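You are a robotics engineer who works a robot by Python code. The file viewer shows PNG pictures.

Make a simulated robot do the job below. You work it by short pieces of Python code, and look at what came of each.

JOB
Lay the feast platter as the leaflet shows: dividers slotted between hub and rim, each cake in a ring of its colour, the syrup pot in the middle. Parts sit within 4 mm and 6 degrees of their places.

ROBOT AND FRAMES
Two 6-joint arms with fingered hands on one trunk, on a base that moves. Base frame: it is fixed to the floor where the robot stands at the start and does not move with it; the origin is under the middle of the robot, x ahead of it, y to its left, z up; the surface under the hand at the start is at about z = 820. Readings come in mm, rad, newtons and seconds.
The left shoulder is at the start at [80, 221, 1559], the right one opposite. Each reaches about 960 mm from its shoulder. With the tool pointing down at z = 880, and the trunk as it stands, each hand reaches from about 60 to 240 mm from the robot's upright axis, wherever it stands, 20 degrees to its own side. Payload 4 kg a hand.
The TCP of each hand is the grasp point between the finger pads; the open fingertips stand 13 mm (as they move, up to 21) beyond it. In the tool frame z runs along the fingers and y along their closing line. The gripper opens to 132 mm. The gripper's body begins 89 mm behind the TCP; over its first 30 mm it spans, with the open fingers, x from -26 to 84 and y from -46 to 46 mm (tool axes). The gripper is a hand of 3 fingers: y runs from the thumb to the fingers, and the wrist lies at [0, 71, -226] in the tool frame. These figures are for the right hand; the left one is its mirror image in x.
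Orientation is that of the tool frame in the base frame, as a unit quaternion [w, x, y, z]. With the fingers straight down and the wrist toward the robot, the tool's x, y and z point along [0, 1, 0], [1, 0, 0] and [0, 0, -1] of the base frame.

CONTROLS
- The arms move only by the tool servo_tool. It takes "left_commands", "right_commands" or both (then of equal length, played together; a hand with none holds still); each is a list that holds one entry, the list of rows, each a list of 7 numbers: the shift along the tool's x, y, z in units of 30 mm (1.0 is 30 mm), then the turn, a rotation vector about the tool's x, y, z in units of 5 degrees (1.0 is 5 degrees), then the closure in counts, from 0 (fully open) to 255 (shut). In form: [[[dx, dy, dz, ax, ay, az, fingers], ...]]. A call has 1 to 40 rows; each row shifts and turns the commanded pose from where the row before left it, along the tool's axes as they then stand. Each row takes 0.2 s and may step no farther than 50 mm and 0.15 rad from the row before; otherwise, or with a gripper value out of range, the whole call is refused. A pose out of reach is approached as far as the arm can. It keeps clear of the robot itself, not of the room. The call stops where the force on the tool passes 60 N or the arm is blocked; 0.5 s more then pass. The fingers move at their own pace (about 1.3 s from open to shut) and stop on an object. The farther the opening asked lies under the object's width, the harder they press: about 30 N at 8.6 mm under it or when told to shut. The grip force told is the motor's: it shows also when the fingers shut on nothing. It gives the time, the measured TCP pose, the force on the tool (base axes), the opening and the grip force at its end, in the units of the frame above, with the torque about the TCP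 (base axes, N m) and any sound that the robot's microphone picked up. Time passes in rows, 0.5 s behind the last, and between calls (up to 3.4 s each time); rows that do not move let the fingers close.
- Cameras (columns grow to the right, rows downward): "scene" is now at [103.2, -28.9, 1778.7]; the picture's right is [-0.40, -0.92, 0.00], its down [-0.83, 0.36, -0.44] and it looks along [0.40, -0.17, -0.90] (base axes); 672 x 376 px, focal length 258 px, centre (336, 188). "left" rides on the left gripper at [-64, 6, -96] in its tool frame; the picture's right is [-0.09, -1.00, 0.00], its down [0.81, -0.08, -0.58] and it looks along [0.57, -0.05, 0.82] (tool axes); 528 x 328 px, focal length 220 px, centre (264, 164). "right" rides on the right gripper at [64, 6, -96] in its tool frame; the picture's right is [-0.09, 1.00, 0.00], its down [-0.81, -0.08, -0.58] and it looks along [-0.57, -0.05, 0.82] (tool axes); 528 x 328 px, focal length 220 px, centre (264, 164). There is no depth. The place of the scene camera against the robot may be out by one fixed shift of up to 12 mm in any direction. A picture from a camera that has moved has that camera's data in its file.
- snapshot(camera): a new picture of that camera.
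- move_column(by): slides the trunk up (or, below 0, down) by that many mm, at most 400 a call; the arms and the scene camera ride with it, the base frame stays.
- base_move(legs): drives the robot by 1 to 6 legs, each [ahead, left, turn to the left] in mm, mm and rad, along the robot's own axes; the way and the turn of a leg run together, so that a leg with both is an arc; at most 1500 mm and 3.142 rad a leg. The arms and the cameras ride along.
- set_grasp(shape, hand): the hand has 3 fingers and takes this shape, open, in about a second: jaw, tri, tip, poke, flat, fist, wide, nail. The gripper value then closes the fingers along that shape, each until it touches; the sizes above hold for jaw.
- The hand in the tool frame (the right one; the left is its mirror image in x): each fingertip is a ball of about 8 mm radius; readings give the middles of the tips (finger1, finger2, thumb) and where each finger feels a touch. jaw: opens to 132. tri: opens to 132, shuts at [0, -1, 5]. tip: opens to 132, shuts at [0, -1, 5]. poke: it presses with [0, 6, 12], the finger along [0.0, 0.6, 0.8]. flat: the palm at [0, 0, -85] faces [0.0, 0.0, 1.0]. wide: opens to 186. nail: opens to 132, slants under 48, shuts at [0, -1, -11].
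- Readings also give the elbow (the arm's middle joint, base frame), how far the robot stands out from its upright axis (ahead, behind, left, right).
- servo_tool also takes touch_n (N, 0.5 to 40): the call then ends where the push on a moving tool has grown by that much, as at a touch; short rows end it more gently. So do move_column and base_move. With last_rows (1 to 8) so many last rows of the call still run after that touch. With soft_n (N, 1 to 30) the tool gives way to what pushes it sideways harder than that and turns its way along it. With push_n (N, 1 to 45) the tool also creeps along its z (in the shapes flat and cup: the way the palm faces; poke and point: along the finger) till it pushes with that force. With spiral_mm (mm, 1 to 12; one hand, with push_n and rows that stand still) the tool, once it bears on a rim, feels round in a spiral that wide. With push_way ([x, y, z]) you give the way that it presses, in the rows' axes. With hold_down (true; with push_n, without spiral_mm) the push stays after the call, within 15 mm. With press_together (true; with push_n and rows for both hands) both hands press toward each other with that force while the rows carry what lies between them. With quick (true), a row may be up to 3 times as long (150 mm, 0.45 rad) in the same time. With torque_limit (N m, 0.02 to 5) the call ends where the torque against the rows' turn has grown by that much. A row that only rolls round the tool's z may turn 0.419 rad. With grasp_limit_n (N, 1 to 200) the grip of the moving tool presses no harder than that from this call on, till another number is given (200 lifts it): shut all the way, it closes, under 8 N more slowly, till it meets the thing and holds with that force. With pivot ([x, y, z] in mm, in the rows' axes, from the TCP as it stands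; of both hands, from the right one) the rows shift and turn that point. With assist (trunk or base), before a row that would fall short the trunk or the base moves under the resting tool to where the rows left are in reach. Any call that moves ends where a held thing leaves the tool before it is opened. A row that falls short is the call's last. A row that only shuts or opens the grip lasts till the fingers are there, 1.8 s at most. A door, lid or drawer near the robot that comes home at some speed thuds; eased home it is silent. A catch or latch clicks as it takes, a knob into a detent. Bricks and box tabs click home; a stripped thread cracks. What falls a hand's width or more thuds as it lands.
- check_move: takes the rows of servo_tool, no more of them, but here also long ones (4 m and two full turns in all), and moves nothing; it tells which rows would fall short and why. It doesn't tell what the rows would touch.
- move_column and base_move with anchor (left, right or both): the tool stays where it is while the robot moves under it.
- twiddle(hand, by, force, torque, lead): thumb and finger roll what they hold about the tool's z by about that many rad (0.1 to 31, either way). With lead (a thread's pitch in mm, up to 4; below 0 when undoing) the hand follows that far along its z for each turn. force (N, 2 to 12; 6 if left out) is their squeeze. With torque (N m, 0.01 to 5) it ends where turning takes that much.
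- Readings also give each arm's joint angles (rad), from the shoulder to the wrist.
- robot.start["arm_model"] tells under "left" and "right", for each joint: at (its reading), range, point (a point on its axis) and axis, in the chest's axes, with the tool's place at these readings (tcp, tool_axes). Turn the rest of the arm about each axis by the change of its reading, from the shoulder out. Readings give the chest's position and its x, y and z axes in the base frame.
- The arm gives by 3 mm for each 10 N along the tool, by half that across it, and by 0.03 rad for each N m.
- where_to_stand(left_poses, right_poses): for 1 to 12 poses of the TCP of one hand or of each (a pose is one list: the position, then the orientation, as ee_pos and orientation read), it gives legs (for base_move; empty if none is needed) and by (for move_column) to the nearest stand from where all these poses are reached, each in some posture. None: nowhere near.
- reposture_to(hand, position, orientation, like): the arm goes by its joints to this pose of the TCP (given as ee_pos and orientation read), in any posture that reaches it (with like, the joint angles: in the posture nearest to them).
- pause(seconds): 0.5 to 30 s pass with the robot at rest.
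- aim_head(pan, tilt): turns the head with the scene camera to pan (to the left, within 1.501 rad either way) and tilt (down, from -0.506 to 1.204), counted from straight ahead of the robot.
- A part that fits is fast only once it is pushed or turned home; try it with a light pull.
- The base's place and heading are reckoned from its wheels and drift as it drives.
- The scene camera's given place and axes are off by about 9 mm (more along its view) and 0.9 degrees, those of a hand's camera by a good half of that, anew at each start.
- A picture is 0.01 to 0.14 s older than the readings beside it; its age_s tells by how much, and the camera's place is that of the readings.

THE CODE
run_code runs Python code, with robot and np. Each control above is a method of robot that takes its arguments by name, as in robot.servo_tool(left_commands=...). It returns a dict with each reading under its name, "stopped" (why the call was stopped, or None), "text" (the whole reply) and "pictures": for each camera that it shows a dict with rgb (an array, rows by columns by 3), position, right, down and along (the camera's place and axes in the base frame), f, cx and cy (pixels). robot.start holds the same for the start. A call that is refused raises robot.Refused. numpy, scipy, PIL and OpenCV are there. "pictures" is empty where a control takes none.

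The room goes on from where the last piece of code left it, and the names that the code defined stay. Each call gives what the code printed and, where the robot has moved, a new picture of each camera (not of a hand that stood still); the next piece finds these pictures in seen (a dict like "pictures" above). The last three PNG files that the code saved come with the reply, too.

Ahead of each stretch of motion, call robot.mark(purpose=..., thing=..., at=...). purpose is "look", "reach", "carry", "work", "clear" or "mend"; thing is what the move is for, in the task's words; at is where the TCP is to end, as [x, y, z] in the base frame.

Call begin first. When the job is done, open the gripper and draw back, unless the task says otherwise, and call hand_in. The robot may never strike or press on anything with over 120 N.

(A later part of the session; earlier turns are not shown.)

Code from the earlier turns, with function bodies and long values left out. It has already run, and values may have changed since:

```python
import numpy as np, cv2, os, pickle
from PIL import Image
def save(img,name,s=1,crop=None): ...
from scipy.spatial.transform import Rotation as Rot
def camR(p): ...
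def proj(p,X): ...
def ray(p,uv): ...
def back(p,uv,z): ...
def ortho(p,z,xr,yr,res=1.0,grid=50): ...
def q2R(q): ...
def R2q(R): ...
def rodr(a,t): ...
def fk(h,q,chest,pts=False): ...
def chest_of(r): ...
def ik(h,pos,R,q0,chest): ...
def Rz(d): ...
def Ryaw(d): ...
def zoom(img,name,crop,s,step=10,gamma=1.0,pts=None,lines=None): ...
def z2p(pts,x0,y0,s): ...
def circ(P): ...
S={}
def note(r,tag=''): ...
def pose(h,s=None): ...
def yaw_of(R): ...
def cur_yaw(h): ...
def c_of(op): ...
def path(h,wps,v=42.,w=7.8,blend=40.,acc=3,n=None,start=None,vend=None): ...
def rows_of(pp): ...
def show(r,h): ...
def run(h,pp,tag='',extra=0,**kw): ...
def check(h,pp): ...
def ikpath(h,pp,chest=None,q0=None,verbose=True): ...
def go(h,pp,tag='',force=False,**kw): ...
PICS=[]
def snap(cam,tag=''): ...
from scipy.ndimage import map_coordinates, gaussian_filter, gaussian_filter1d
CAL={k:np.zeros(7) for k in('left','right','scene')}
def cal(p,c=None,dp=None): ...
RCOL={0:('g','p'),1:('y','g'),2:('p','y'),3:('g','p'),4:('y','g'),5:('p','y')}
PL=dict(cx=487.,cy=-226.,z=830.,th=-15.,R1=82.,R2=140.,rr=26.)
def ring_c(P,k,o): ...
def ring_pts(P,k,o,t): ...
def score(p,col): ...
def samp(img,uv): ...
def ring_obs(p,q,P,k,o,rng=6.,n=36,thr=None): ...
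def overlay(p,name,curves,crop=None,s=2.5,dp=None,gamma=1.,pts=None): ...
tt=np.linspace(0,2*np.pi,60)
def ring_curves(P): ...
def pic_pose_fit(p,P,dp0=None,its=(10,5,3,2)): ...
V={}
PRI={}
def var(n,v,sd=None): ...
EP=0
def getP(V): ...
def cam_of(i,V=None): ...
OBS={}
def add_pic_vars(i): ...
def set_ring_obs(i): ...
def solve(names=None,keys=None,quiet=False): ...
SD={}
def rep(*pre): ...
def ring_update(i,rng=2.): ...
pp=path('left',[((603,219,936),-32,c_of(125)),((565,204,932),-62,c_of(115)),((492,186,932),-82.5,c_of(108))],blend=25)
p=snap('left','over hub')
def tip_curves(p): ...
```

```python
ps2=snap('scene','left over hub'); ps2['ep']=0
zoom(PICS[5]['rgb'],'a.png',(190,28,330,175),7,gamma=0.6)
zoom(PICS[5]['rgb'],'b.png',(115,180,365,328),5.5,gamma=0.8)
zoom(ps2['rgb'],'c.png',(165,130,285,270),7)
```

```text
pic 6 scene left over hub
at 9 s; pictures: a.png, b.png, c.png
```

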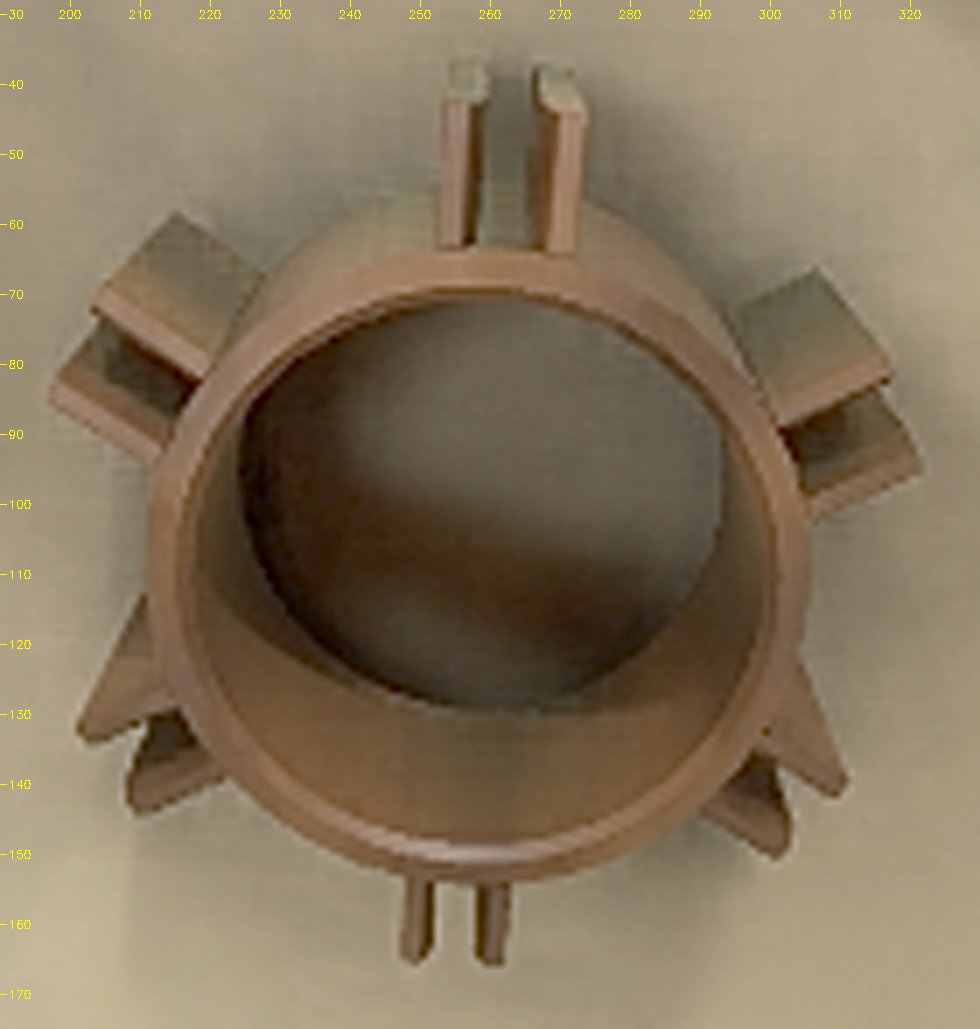

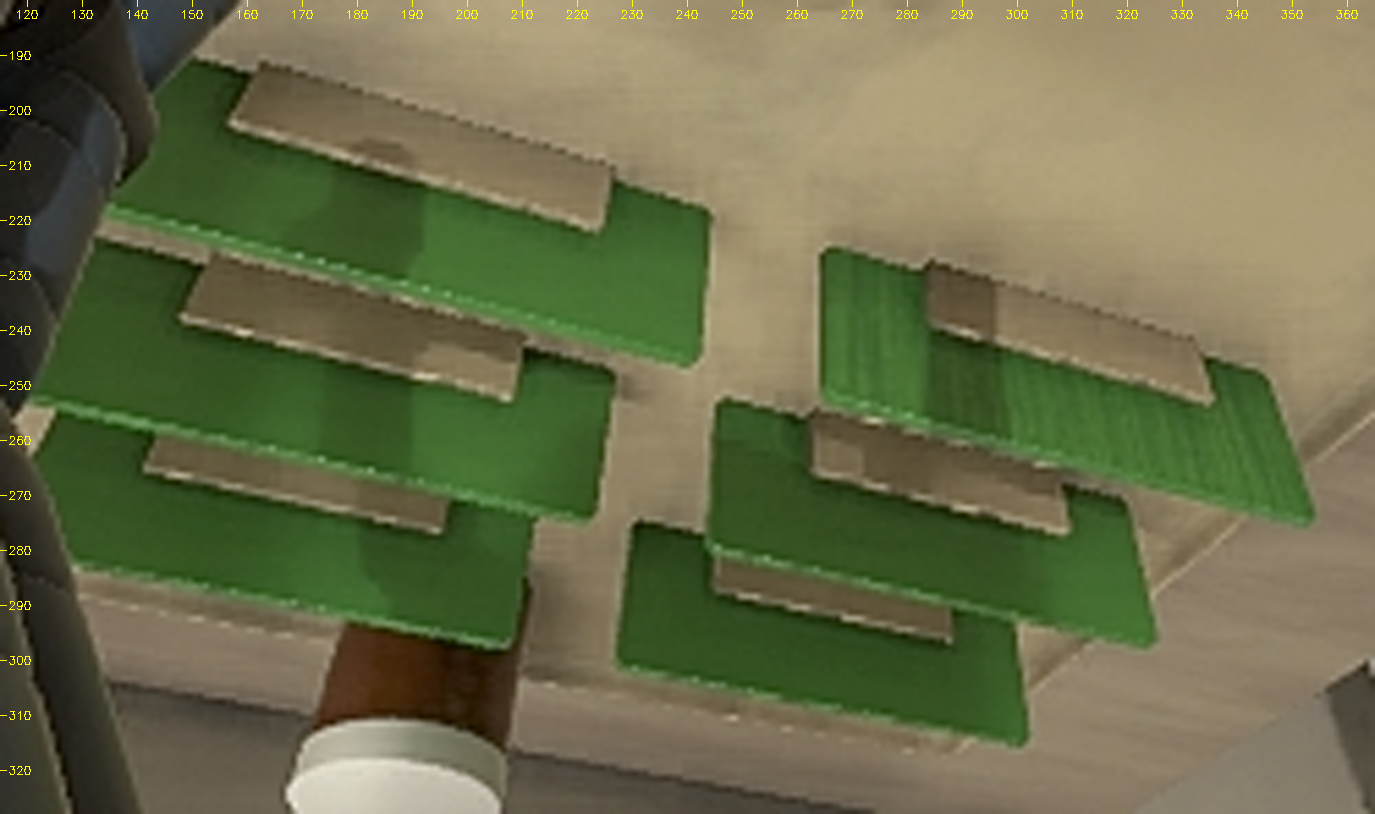

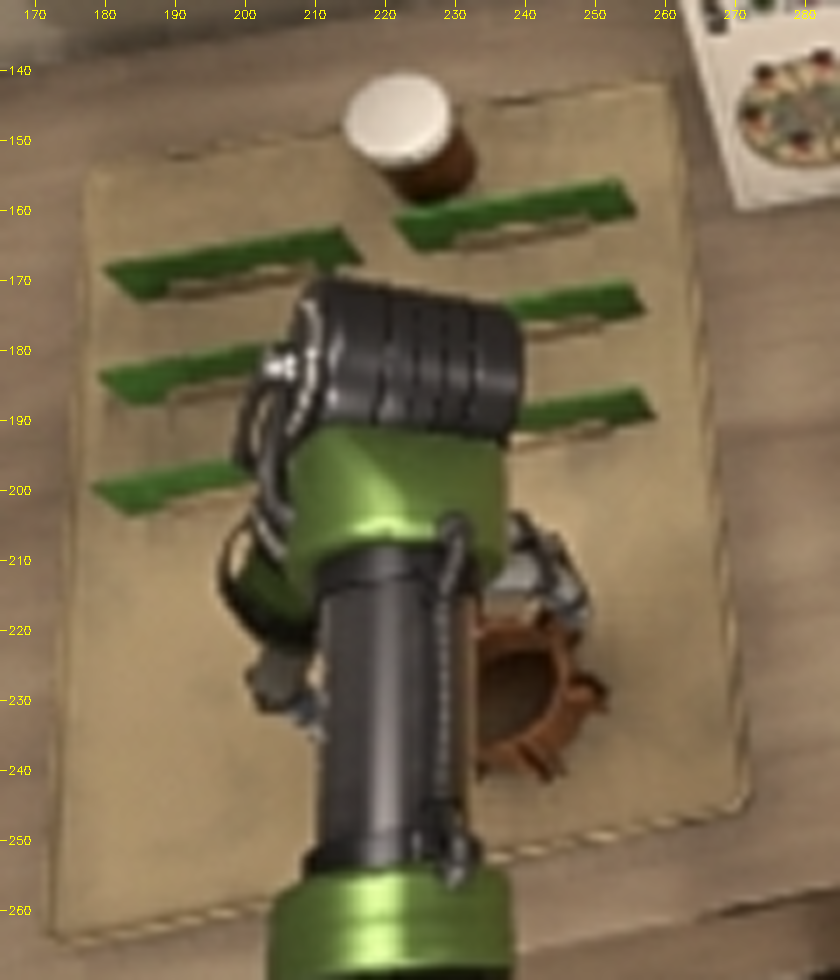

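```python
def box_pts(x0,x1,y0,y1,z0,z1): return np.array([[x,y,z] for x in(x0,x1) for y in(y0,y1) for z in(z0,z1)],float)
BE=[(0,1),(2,3),(4,5),(6,7),(0,2),(1,3),(4,6),(5,7),(0,4),(1,5),(2,6),(3,7)]
def box_samples(B,ns,m=(0,0,0)):
    X=[];T=[]
    for e,(a,b) in enumerate(BE):
        n=ns[2-e//4]
        if n==0: continue
        mm=m[2-e//4]; t=mm+(1-2*mm)*(np.arange(n)+.5)/n
        X.append(B[a]+t[:,None]*(B[b]-B[a])); T.append(np.tile(B[b]-B[a],(n,1)))
    return np.concatenate(X),np.concatenate(T)
def circ_samples(r,z,n,c=(0,0)):
    t=np.linspace(0,2*np.pi,n,endpoint=False)
    return np.stack([c[0]+r*np.cos(t),c[1]+r*np.sin(t),z+0*t],-1),np.stack([-np.sin(t),np.cos(t),0*t],-1)
_hc={}
def hub_local(V):
    key=tuple(V['hub_'+k] for k in('ro','h','rf','g','t','hf'))
    if key in _hc: return _hc[key]
    ro,h,rf,g,t,hf=key
    a,ta=circ_samples(ro,h,72); b,tb=circ_samples(ro,0,72); parts=[np.r_[a,b]]; X=[a,b]; T=[ta,tb]
    for s in(1,-1):
        B=box_pts(ro-1,rf,s*g,s*(g+t),0,hf); x,tg=box_samples(B,(6,0,8),(.12,0,.1))
        x2,t2=box_samples(B,(0,1,0)); x=np.r_[x,x2]; tg=np.r_[tg,t2]
        for k in range(6):
            R=Rz(60*k); parts.append(B@R.T); X.append(x@R.T); T.append(tg@R.T)
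    _hc[key]=(parts,np.concatenate(X),np.concatenate(T)); return _hc[key]
_dc={}
def div_local(V):
    key=tuple(V['div_'+k] for k in('L','t','h'))
    if key in _dc: return _dc[key]
    L,t,h=key; B=box_pts(-L/2,L/2,-t/2,t/2,0,h); x,tg=box_samples(B,(40,0,10),(.04,0,.13))
    _dc[key]=([B],x,tg); return _dc[key]
def standing(pre,zname):
    def f(V): return np.array([V[pre+'x'],V[pre+'y'],V[zname]]),Rz(V[pre+'a'])
    return f
def edge_obs(i,name,local,posef,rng=2.5,test=None,others=(),minc=12,wt=1.,sil=True):
    p=PICS[i]; q=cam_of(i); parts,X,T=local(V); o,R=posef(V); H,W=p['rgb'].shape[:2]
    Xw=o+X@R.T; ok=(Xw-q['position'])@q['along']>15
    u=proj(q,Xw); tg=proj(q,Xw+.05*(T/np.linalg.norm(T,axis=1)[:,None])@R.T)-u
    n=np.stack([tg[:,1],-tg[:,0]],-1); n/=np.linalg.norm(n,axis=1)[:,None]+1e-12
    def mk(parts_w):
        M=np.zeros((H*4,W*4),np.uint8)
        for B in parts_w:
            if ((B-q['position'])@q['along']).min()<10: continue
            cv2.fillConvexPoly(M,cv2.convexHull(np.clip((proj(q,B)*4-.5)*16,-1e6,1e6).astype(np.int32)),1,shift=4)
        return M.astype(float)
    M=mk([o+B@R.T for B in parts]); m=lambda M,uv: samp(M,uv*4)>.5
    if sil:
        flip=m(M,u+.8*n); n[flip]*=-1
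        ok&=m(M,u-.8*n)&~m(M,u+.8*n)&~m(M,u+2*n)&m(M,u-1.3*n)
    if len(others): Mo=mk(others); ok&=~m(Mo,u+2*n)&~m(Mo,u-2*n)
    ok&=(u[:,0]>rng+2)&(u[:,0]<W-rng-2)&(u[:,1]>rng+2)&(u[:,1]<H-rng-2)
    if 'sm' not in p: p['sm']=gaussian_filter(p['rgb'].astype(float),(.5,.5,0))
    s=np.arange(-rng-2,rng+2.01,.25); idx=[];A=[]
    for j in np.where(ok)[0]:
        tn=np.array([-n[j,1],n[j,0]]); C=0
        for d in(-.7,0,.7):
            uv=u[j]+s[:,None]*n[j]+d*tn; C=C+np.stack([samp(p['sm'][...,c],uv) for c in range(3)],-1)/3
        g=np.linalg.norm(gaussian_filter1d(C,2,axis=0,order=1),axis=1)*4
        gw=g*np.exp(-.5*(s/(rng*1.2))**2); gw[np.abs(s)>rng]=0; k=np.argmax(gw)
        while 0<k<len(s)-1 and max(g[k-1],g[k+1])>g[k]: k+=1 if g[k+1]>g[k-1] else -1
        if abs(s[k])>rng or g[k]<minc: continue
        if test and not test(C[max(k-6,0)],C[min(k+6,len(s)-1)]): continue
        sk=s[k]+.25*.5*(g[k-1]-g[k+1])/(g[k-1]-2*g[k]+g[k+1]-1e-9)
        idx.append(j); A.append((*(u[j]+sk*n[j]),*n[j]))
    if len(idx)<4:
        OBS.pop((i,name),None); return 0
    idx=np.array(idx); add_pic_vars(i)
    def fn(V):
        o,R=posef(V); return o+local(V)[1][idx]@R.T
    OBS[(i,name)]=(fn,np.array(A),np.full(len(idx),wt/(.5 if p['cam']!='scene' else .8))); return len(idx)
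isg=lambda c:(c[1]-c[0])/(c.sum()+20)>.06 and (c[1]-c[2])/(c.sum()+20)>.08
tgreen=lambda a,b: isg(a) and not isg(b) and b[0]>b[2]+5
isb=lambda c:(c[0]-c[1])/(c.sum()+20)>.075
thub=lambda a,b: a.sum()<b.sum() and b[0]>b[2]+10
for k,v in dict(ro=37.3,h=40,rf=50,g=3.1,t=2.5,hf=39.5).items(): var('hub_'+k,v,2)
for k,v in dict(L=140,t=4,h=40).items(): var('div_'+k,v,3)
var('zmat',824,5)
for k,v in dict(x=487.5,y=184.4,a=7.5).items(): var('H0'+k,v,30)
DV={1:(642,132),2:(711,117),3:(780,102),4:(679,301),5:(748,286),6:(817,271)}
for d,(x,y) in DV.items():
    var('D%dx'%d,x,30); var('D%dy'%d,y,30); var('D%da'%d,78,5)
def wire(local,posef):
    parts,X,T=local(V); o,R=posef(V); out=[]
    for B in parts:
        B=o+B@R.T
        if len(B)==8: out+=[B[[a,b]] for a,b in BE]
        else: n=len(B)//2; out+=[B[list(range(n))+[0]],B[list(range(n,2*n))+[n]]]
    return out
def ov(i,name,curves,crop=None,s=2.5,gamma=.8,obs=True):
    p=PICS[i]; q=cam_of(i); H,W=p['rgb'].shape[:2]
    L=[proj(q,c) for c in curves if ((np.asarray(c)-q['position'])@q['along']).min()>5]
    pts=[OBS[k][1][:,:2] for k in OBS if k[0]==i] if obs else []
    zoom(p['rgb'],name,crop or (0,0,W,H),s,step=20,lines=L,gamma=gamma,pts=np.concatenate(pts) if pts else None)
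def rack_wire(): return sum([wire(div_local,standing('D%d'%d,'zmat')) for d in DV],[])+wire(hub_local,standing('H0','zmat'))
ov(2,'a.png',rack_wire()); ov(5,'b.png',rack_wire()); ov(6,'c.png',rack_wire(),(165,130,285,270),7)
```

```text
at 9 s; pictures: a.png, b.png, c.png
```

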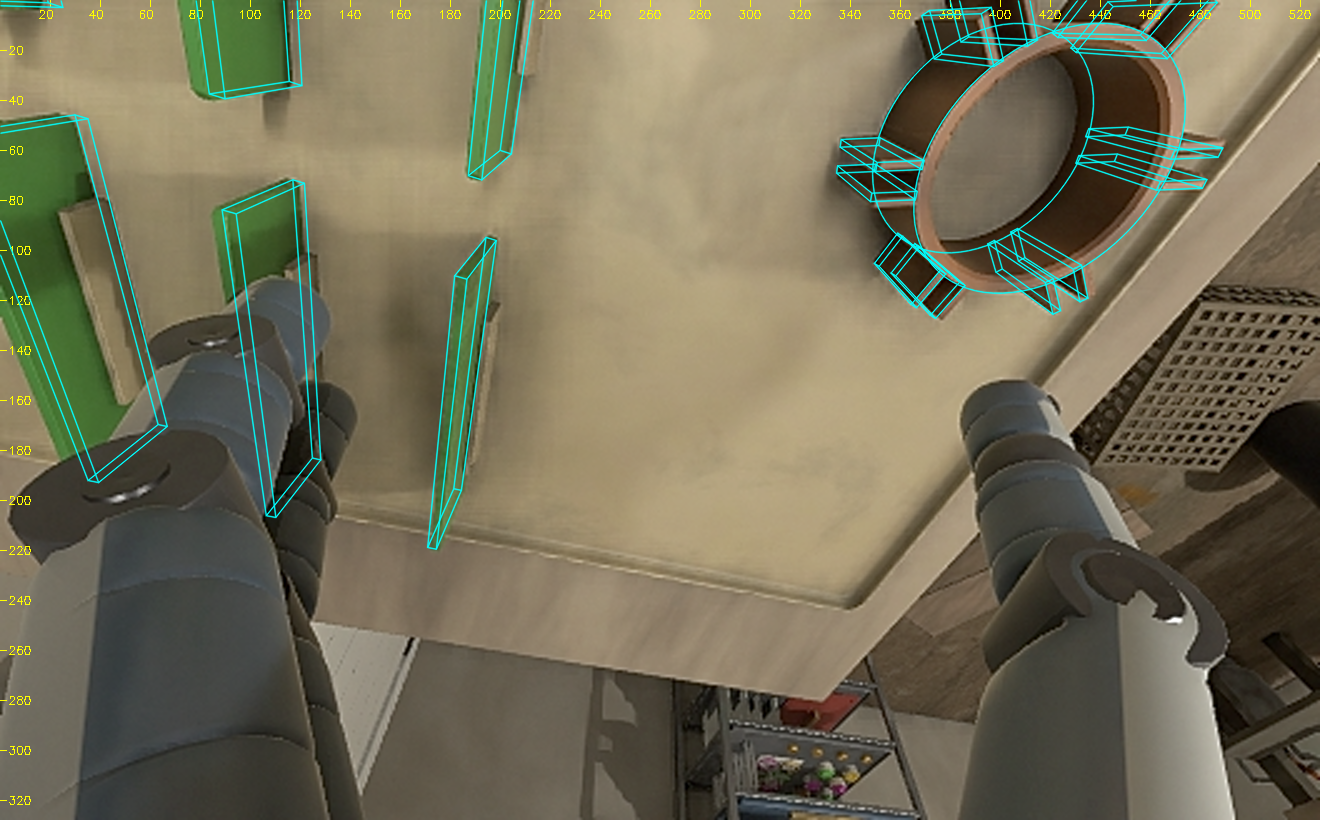

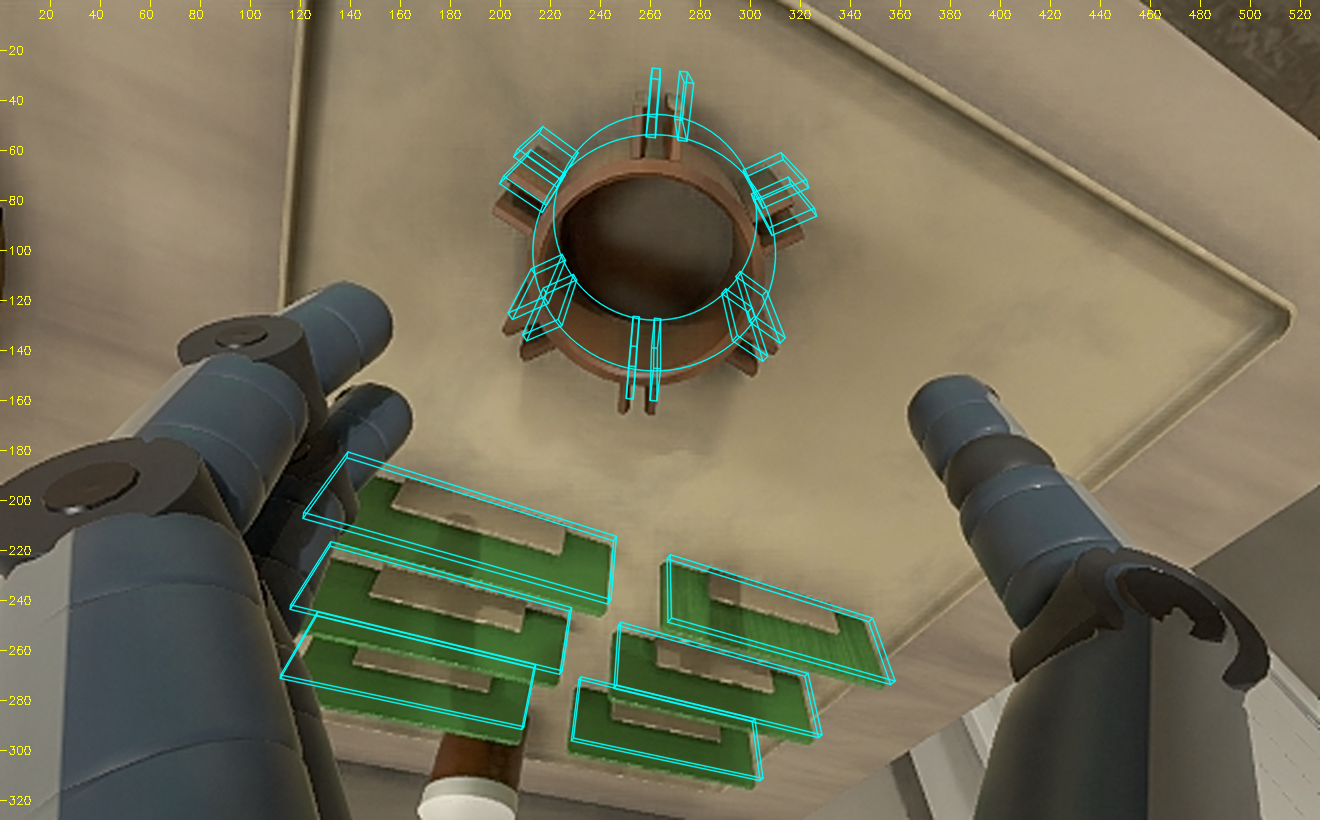

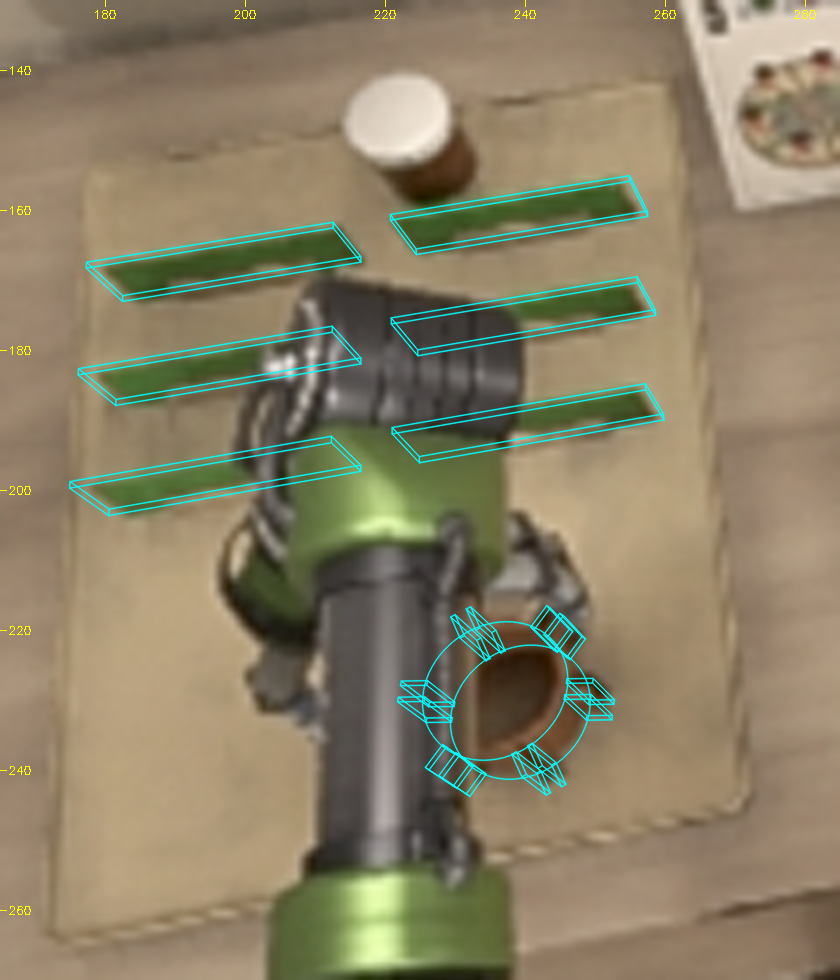

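```python
def point_obs(i,name,fn,uv,sd=.7):
    uv=np.array(uv,float); n=len(uv); add_pic_vars(i)
    A=np.r_[np.c_[uv,np.ones(n),np.zeros(n)],np.c_[uv,np.zeros(n),np.ones(n)]]
    OBS[(i,name)]=(lambda V:np.r_[fn(V),fn(V)],A,np.full(2*n,1/sd))
def divpts(lst):
    def fn(V):
        out=[]
        for d,sx,sy,top in lst:
            o,R=standing('D%d'%d,'zmat')(V); out.append(o+R@[sx*V['div_L']/2,sy*V['div_t']/2,top*V['div_h']])
        return np.array(out)
    return fn
def hubpts(lst,posef=standing('H0','zmat')):
    def fn(V):
        o,R=posef(V)
        return np.array([o+R@Rz(60*k)@[V['hub_rf'],s*(V['hub_g']+V['hub_t']/2),V['hub_hf']] for k,s in lst])
    return fn
# divider local +x points to base +y (left), local +y points to base -x (near side)
point_obs(5,'pts',divpts([(4,-1,1,0),(4,1,1,0),(4,1,-1,1),(4,-1,-1,1),(1,1,1,0),(1,1,-1,1),(2,1,1,0),(2,1,-1,1),(3,1,-1,1),(5,-1,1,0),(5,1,-1,1),(6,-1,1,0),(6,-1,-1,1),(6,1,-1,1)]),
  z2p([(820,245),(1268,370),(1318,528),(820,405),(712,208),(700,370),(618,372),(596,524),(515,650),(716,395),(1160,650),(632,518),(614,668),(1030,748)],115,180,5.5))
point_obs(5,'hpts',hubpts([(0,-1),(0,1),(3,1),(3,-1)]),z2p([(414,962),(490,964),(458,102),(568,112)],190,28,7))
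point_obs(2,'pts',divpts([(4,-1,1,0),(4,-1,-1,1),(4,1,1,1),(1,1,-1,1),(1,1,1,0),(5,-1,1,0),(5,-1,-1,1),(2,1,-1,1),(2,1,1,0),(6,-1,1,0)]),
  z2p([(895,428),(822,497),(791,992),(840,320),(920,277),(535,320),(383,378),(350,178),(526,156),(130,200)],0,0,4.5))
point_obs(2,'hpts',hubpts([(0,-1),(0,1),(3,1),(3,-1)]),z2p([(190,462),(174,570),(1152,404),(1096,520)],325,0,7))
solve(); 
def dparts(ds): 
    out=[]
    for d in ds:
        o,R=standing('D%d'%d,'zmat')(V); out.append(o+div_local(V)[0][0]@R.T)
    return out
def rack_obs(i,ds,rng=2.,**kw):
    return [edge_obs(i,'D%d'%d,div_local,standing('D%d'%d,'zmat'),rng,tgreen,dparts([e for e in ds if e!=d]),**kw) for d in ds]
for k in [k for k in OBS if k[1] in('pts','hpts')]: OBS.pop(k)
for it in range(2):
    for i in (2,5):
        print(rack_obs(i,DV),edge_obs(i,'hub',hub_local,standing('H0','zmat'),2.,thub))
    print(rack_obs(3,[1,2,3],2.5))
    solve()
rep('left','right','hub_','div_','zmat','H0','D','P')
ov(2,'a.png',rack_wire()); ov(5,'b.png',rack_wire(),(110,20,380,328),3.6); ov(3,'c.png',rack_wire(),(420,20,528,200),5)
```

```text
0:rings n288 0.26 | 1:rings n262 0.23 | 3:rings n201 0.13 | 4:rings n210 0.24 | 5:pts n28 0.40 | 5:hpts n8 0.45 | 2:pts n20 0.44 | 2:hpts n8 0.33
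[30, 19, 0, 75, 25, 11] 103
[39, 49, 59, 67, 54, 89] 161
[10, 0, 19]
0:rings n288 0.27 | 1:rings n262 0.22 | 3:rings n201 0.13 | 4:rings n210 0.25 | 2:D1 n30 0.49 | 2:D2 n19 0.43 | 2:D4 n75 0.41 | 2:D5 n25 0.13 | 2:D6 n11 0.15 | 2:hub n103 0.18 | 5:D1 n39 0.36 | 5:D2 n49 0.38 | 5:D3 n59 0.55 | 5:D4 n67 0.22 | 5:D5 n54 0.27 | 5:D6 n89 0.42 | 5:hub n161 0.16 | 3:D1 n10 0.31 | 3:D3 n19 0.32
[32, 19, 0, 78, 25, 29] 101
[54, 47, 57, 65, 46, 74] 152
[10, 8, 26]
0:rings n288 0.27 | 1:rings n262 0.22 | 3:rings n201 0.13 | 4:rings n210 0.25 | 2:D1 n32 0.35 | 2:D2 n19 0.29 | 2:D4 n78 0.34 | 2:D5 n25 0.11 | 2:D6 n29 0.10 | 2:hub n101 0.21 | 5:D1 n54 0.67 | 5:D2 n47 0.39 | 5:D3 n57 0.59 | 5:D4 n65 0.22 | 5:D5 n46 0.27 | 5:D6 n74 0.41 | 5:hub n152 0.17 | 3:D1 n10 0.20 | 3:D3 n26 0.18 | 3:D2 n8 0.25
left0=-2.96(0.75) left1=0.52(1.53) left2=-4.83(2.35) left3=0.14(0.09) left4=0.47(0.14) left5=0.47(0.18) left6=-0.35(0.21)
right0=2.30(0.69) right1=-8.68(1.70) right2=0.01(2.14) right3=0.29(0.10) right4=-0.37(0.14) right5=0.36(0.19) right6=-0.02(0.23)
hub_ro=36.69(0.23) hub_h=40.04(0.42) hub_rf=48.82(0.25) hub_g=2.84(0.07) hub_t=3.93(0.10) hub_hf=40.16(0.34)
div_L=136.85(0.65) div_t=3.31(0.14) div_h=42.55(0.26)
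zmat=832.09(2.60)
H0x=489.98(0.47) H0y=180.83(0.58) H0a=8.19(0.21)
D1x=643.68(0.91) D1y=129.70(0.74) D1a=78.79(0.23) D2x=712.76(1.17) D2y=115.49(0.81) D2a=78.31(0.28) D3x=782.43(1.50) D3y=101.29(0.95) D3a=77.19(0.39) D4x=677.10(0.79) D4y=293.28(0.78) D4a=78.30(0.22) D5x=746.55(1.11) D5y=278.68(0.95) D5a=78.15(0.26) D6x=815.79(1.44) D6y=264.17(1.15) D6a=78.14(0.26)
Pcx=488.39(0.75) Pcy=-217.03(0.77) Pz=824.73(2.83) Pth=-14.65(0.22) PR1=82.04(0.35) PR2=141.08(0.60) Prr=25.35(0.11)
at 9 s; pictures: a.png, b.png, c.png
```

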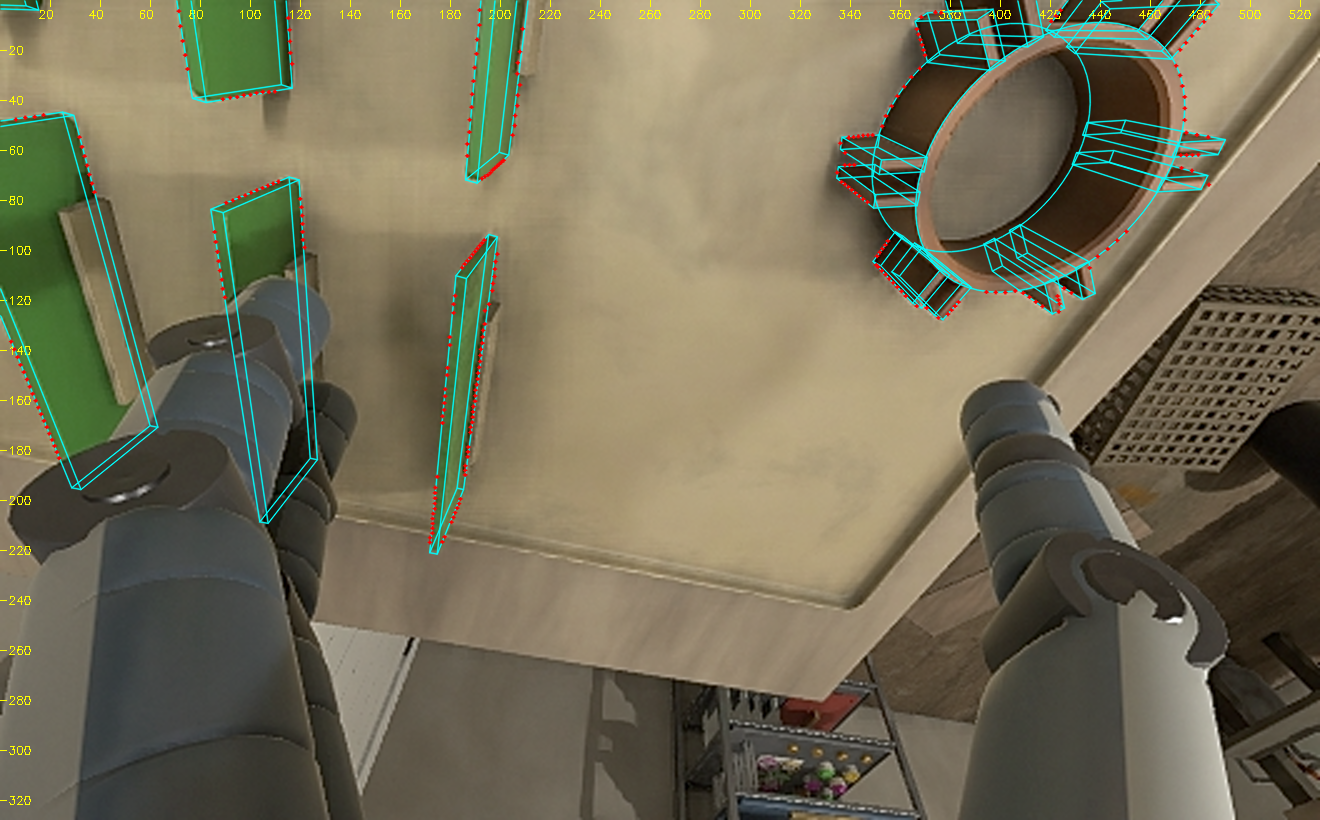

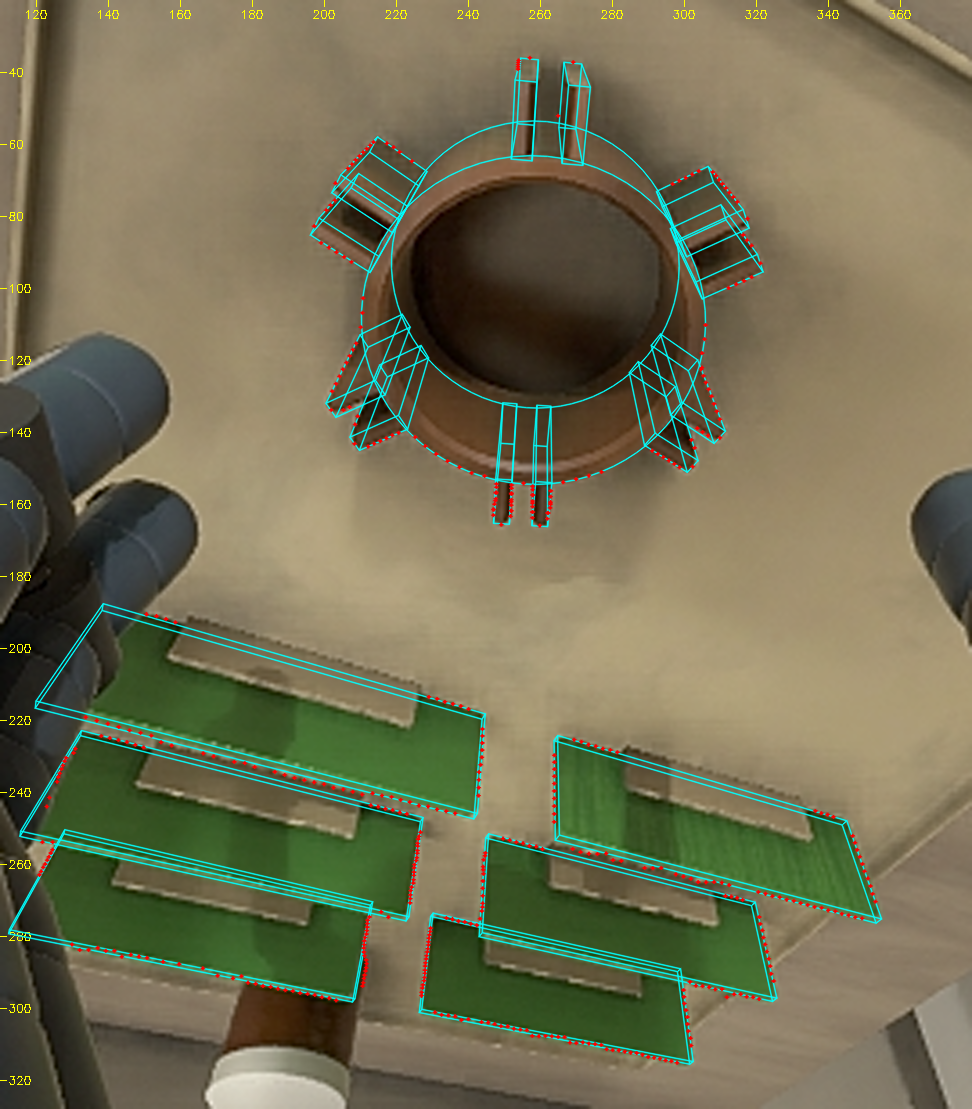

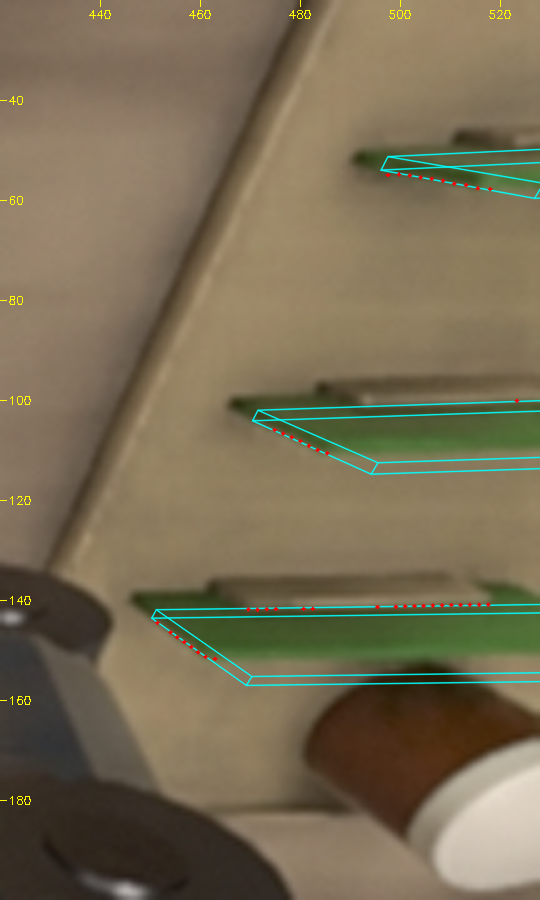

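```python
for k in [k for k in OBS if k[0]==3 and k[1][0]=='D']: OBS.pop(k)
point_obs(3,'pts',divpts([(1,-1,0,0),(2,-1,0,0),(3,-1,0,0),(2,-1,-1,1),(3,-1,-1,1)]),z2p([(350,158),(228,404),(130,598),(352,452),(228,662)],420,20,5),sd=.6)
for d in DV: var('D%dl'%d,0,1.5)
def leaning(pre,zname):
    def f(V): return np.array([V[pre+'x'],V[pre+'y'],V[zname]]),Rz(V[pre+'a'])@Rot.from_euler('x',V[pre+'l'],degrees=True).as_matrix()
    return f
def rack_obs(i,ds,rng=2.,**kw):
    return [edge_obs(i,'D%d'%d,div_local,leaning('D%d'%d,'zmat'),rng,tgreen,dparts([e for e in ds if e!=d]),**kw) for d in ds]
def rack_wire(ds=DV,hub=True): return sum([wire(div_local,leaning('D%d'%d,'zmat')) for d in ds],[])+(wire(hub_local,standing('H0','zmat')) if hub else [])
solve()
for it in range(2):
    for i in (2,5):
        rack_obs(i,DV,1.8),edge_obs(i,'hub',hub_local,standing('H0','zmat'),1.5,thub)
    ring_update(6)
    solve()
rep('left','right','hub_','div_','zmat','H0','D','P')
ov(5,'a.png',rack_wire()+tip_curves(PICS[5])); ov(1,'b.png',tip_curves(PICS[1])); ov(3,'c.png',rack_wire(),(420,20,528,200),5)
```

```text
0:rings n288 0.26 | 1:rings n262 0.23 | 3:rings n201 0.13 | 4:rings n210 0.25 | 2:D1 n32 0.33 | 2:D2 n19 0.28 | 2:D4 n78 0.34 | 2:D5 n25 0.12 | 2:D6 n29 0.10 | 2:hub n101 0.20 | 5:D1 n54 0.73 | 5:D2 n47 0.37 | 5:D3 n57 0.53 | 5:D4 n65 0.23 | 5:D5 n46 0.27 | 5:D6 n74 0.40 | 5:hub n152 0.17 | 3:pts n10 0.58
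0:rings n288 0.26 | 1:rings n262 0.23 | 3:rings n201 0.13 | 4:rings n210 0.24 | 2:D1 n31 0.31 | 2:D2 n19 0.14 | 2:D4 n80 0.28 | 2:D5 n25 0.16 | 2:D6 n29 0.21 | 2:hub n102 0.19 | 5:D1 n54 0.63 | 5:D2 n48 0.38 | 5:D3 n55 0.43 | 5:D4 n68 0.22 | 5:D5 n43 0.26 | 5:D6 n75 0.46 | 5:hub n152 0.20 | 3:pts n10 0.61 | 6:rings n212 0.24
0:rings n288 0.26 | 1:rings n262 0.23 | 3:rings n201 0.13 | 4:rings n210 0.24 | 2:D1 n31 0.34 | 2:D2 n19 0.14 | 2:D4 n81 0.27 | 2:D5 n25 0.14 | 2:D6 n29 0.22 | 2:hub n100 0.18 | 5:D1 n52 0.58 | 5:D2 n46 0.40 | 5:D3 n55 0.43 | 5:D4 n67 0.20 | 5:D5 n43 0.26 | 5:D6 n74 0.46 | 5:hub n152 0.18 | 3:pts n10 0.63 | 6:rings n211 0.24
left0=-3.40(0.78) left1=-2.11(1.51) left2=-1.63(2.52) left3=0.20(0.09) left4=0.51(0.18) left5=0.56(0.23) left6=-0.24(0.22)
right0=2.17(0.71) right1=-6.13(1.70) right2=-4.11(2.20) right3=0.27(0.10) right4=-0.33(0.15) right5=0.35(0.20) right6=-0.04(0.23)
hub_ro=36.76(0.24) hub_h=40.18(0.43) hub_rf=48.92(0.26) hub_g=2.83(0.07) hub_t=3.95(0.10) hub_hf=40.33(0.34)
div_L=136.87(0.69) div_t=3.25(0.21) div_h=42.71(0.28)
zmat=827.43(2.60)
H0x=489.87(0.59) H0y=180.46(0.58) H0a=8.13(0.28)
D1x=643.27(0.92) D1y=129.19(0.99) D1a=78.78(0.32) D2x=712.60(1.18) D2y=114.94(1.23) D2a=78.28(0.38) D3x=781.32(1.54) D3y=101.07(1.47) D3a=75.35(0.59) D4x=677.34(0.88) D4y=292.77(0.89) D4a=78.31(0.29) D5x=746.60(1.19) D5y=278.11(1.17) D5a=78.09(0.32) D6x=816.19(1.53) D6y=263.33(1.49) D6a=77.71(0.35) D1l=0.91(0.35) D2l=0.44(0.41) D3l=-0.53(1.19) D4l=-0.16(0.31) D5l=0.11(0.40) D6l=-1.34(0.59)
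Pcx=488.23(0.76) Pcy=-216.88(0.80) Pz=829.30(2.85) Pth=-14.62(0.24) PR1=82.13(0.35) PR2=141.26(0.60) Prr=25.37(0.11)
at 9 s; pictures: a.png, b.png, c.png
```

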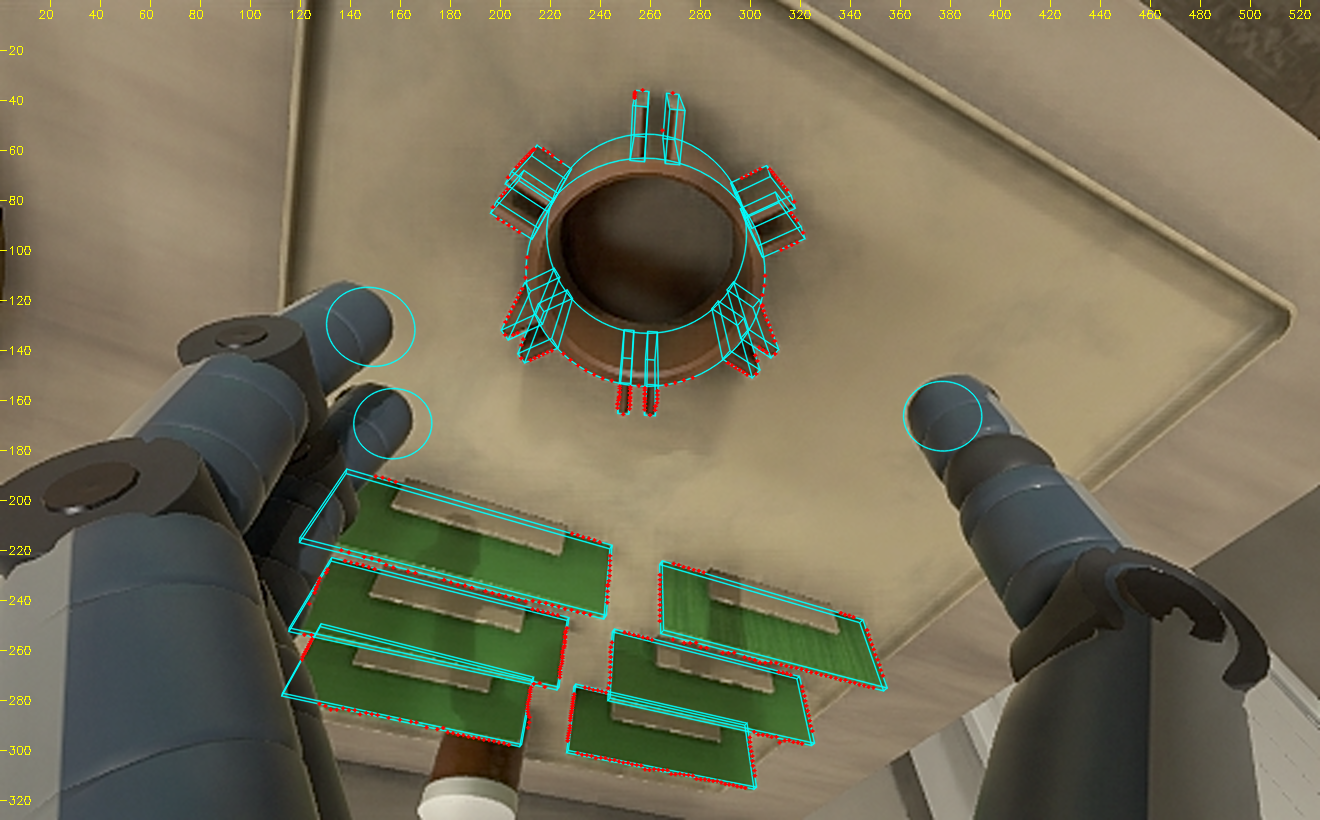

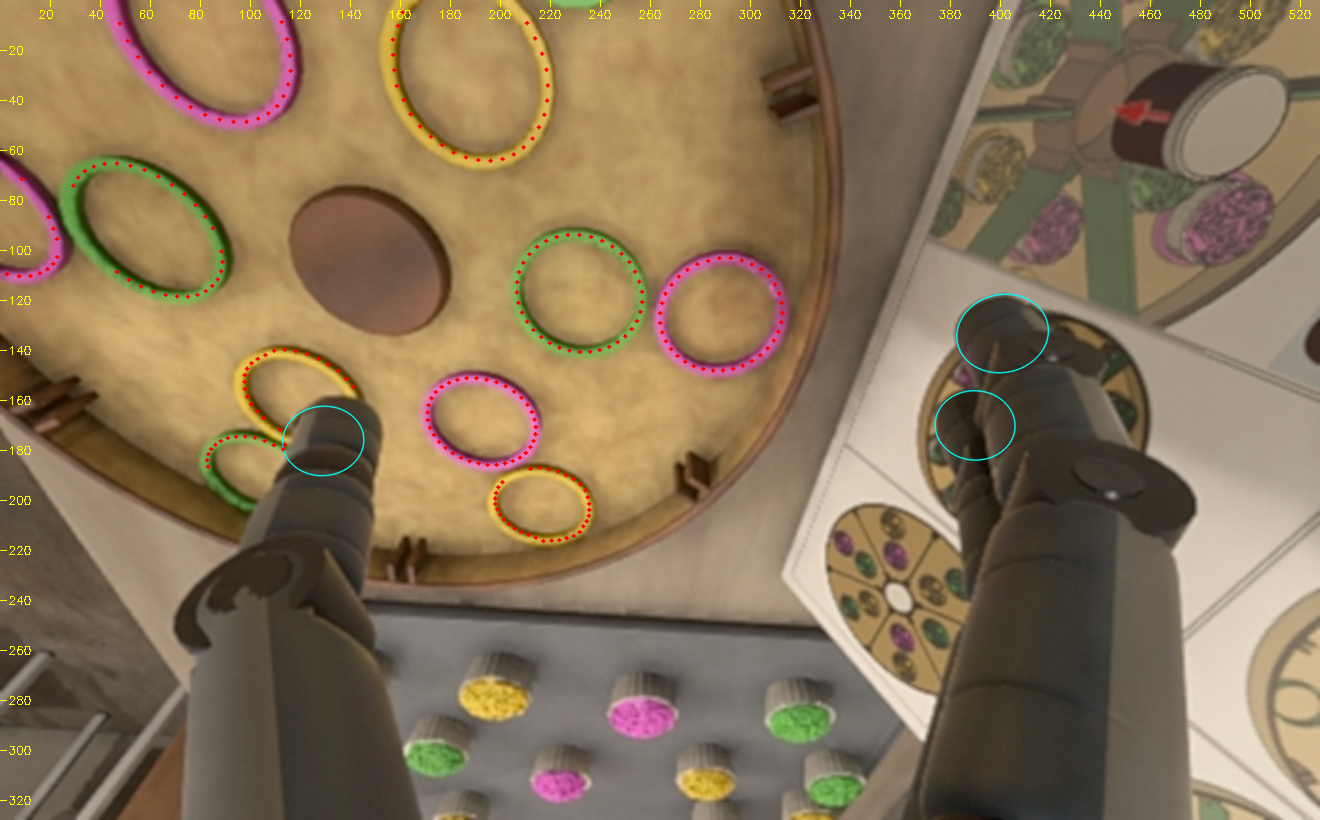

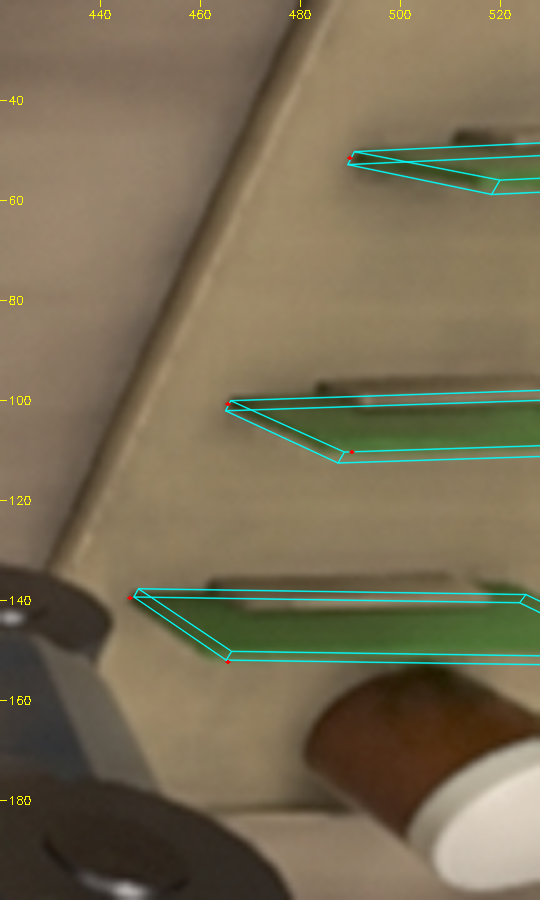

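```python
zoom(PICS[2]['rgb'],'a.png',(0,100,160,230),6,gamma=.6)
im=PICS[1]['rgb'][:,::-1]
zoom(im,'b.png',(0,100,160,230),6,gamma=.6)
zoom(PICS[2]['rgb'],'t1.png',(365,140,505,280),5,gamma=.6); zoom(im,'t2.png',(365,140,505,280),5,gamma=.6)
Image.fromarray(np.hstack([np.array(Image.open('t1.png')),np.array(Image.open('t2.png'))])).save('c.png')
os.remove('t1.png'); os.remove('t2.png')
```

```text
at 9 s; pictures: a.png, b.png, c.png
```

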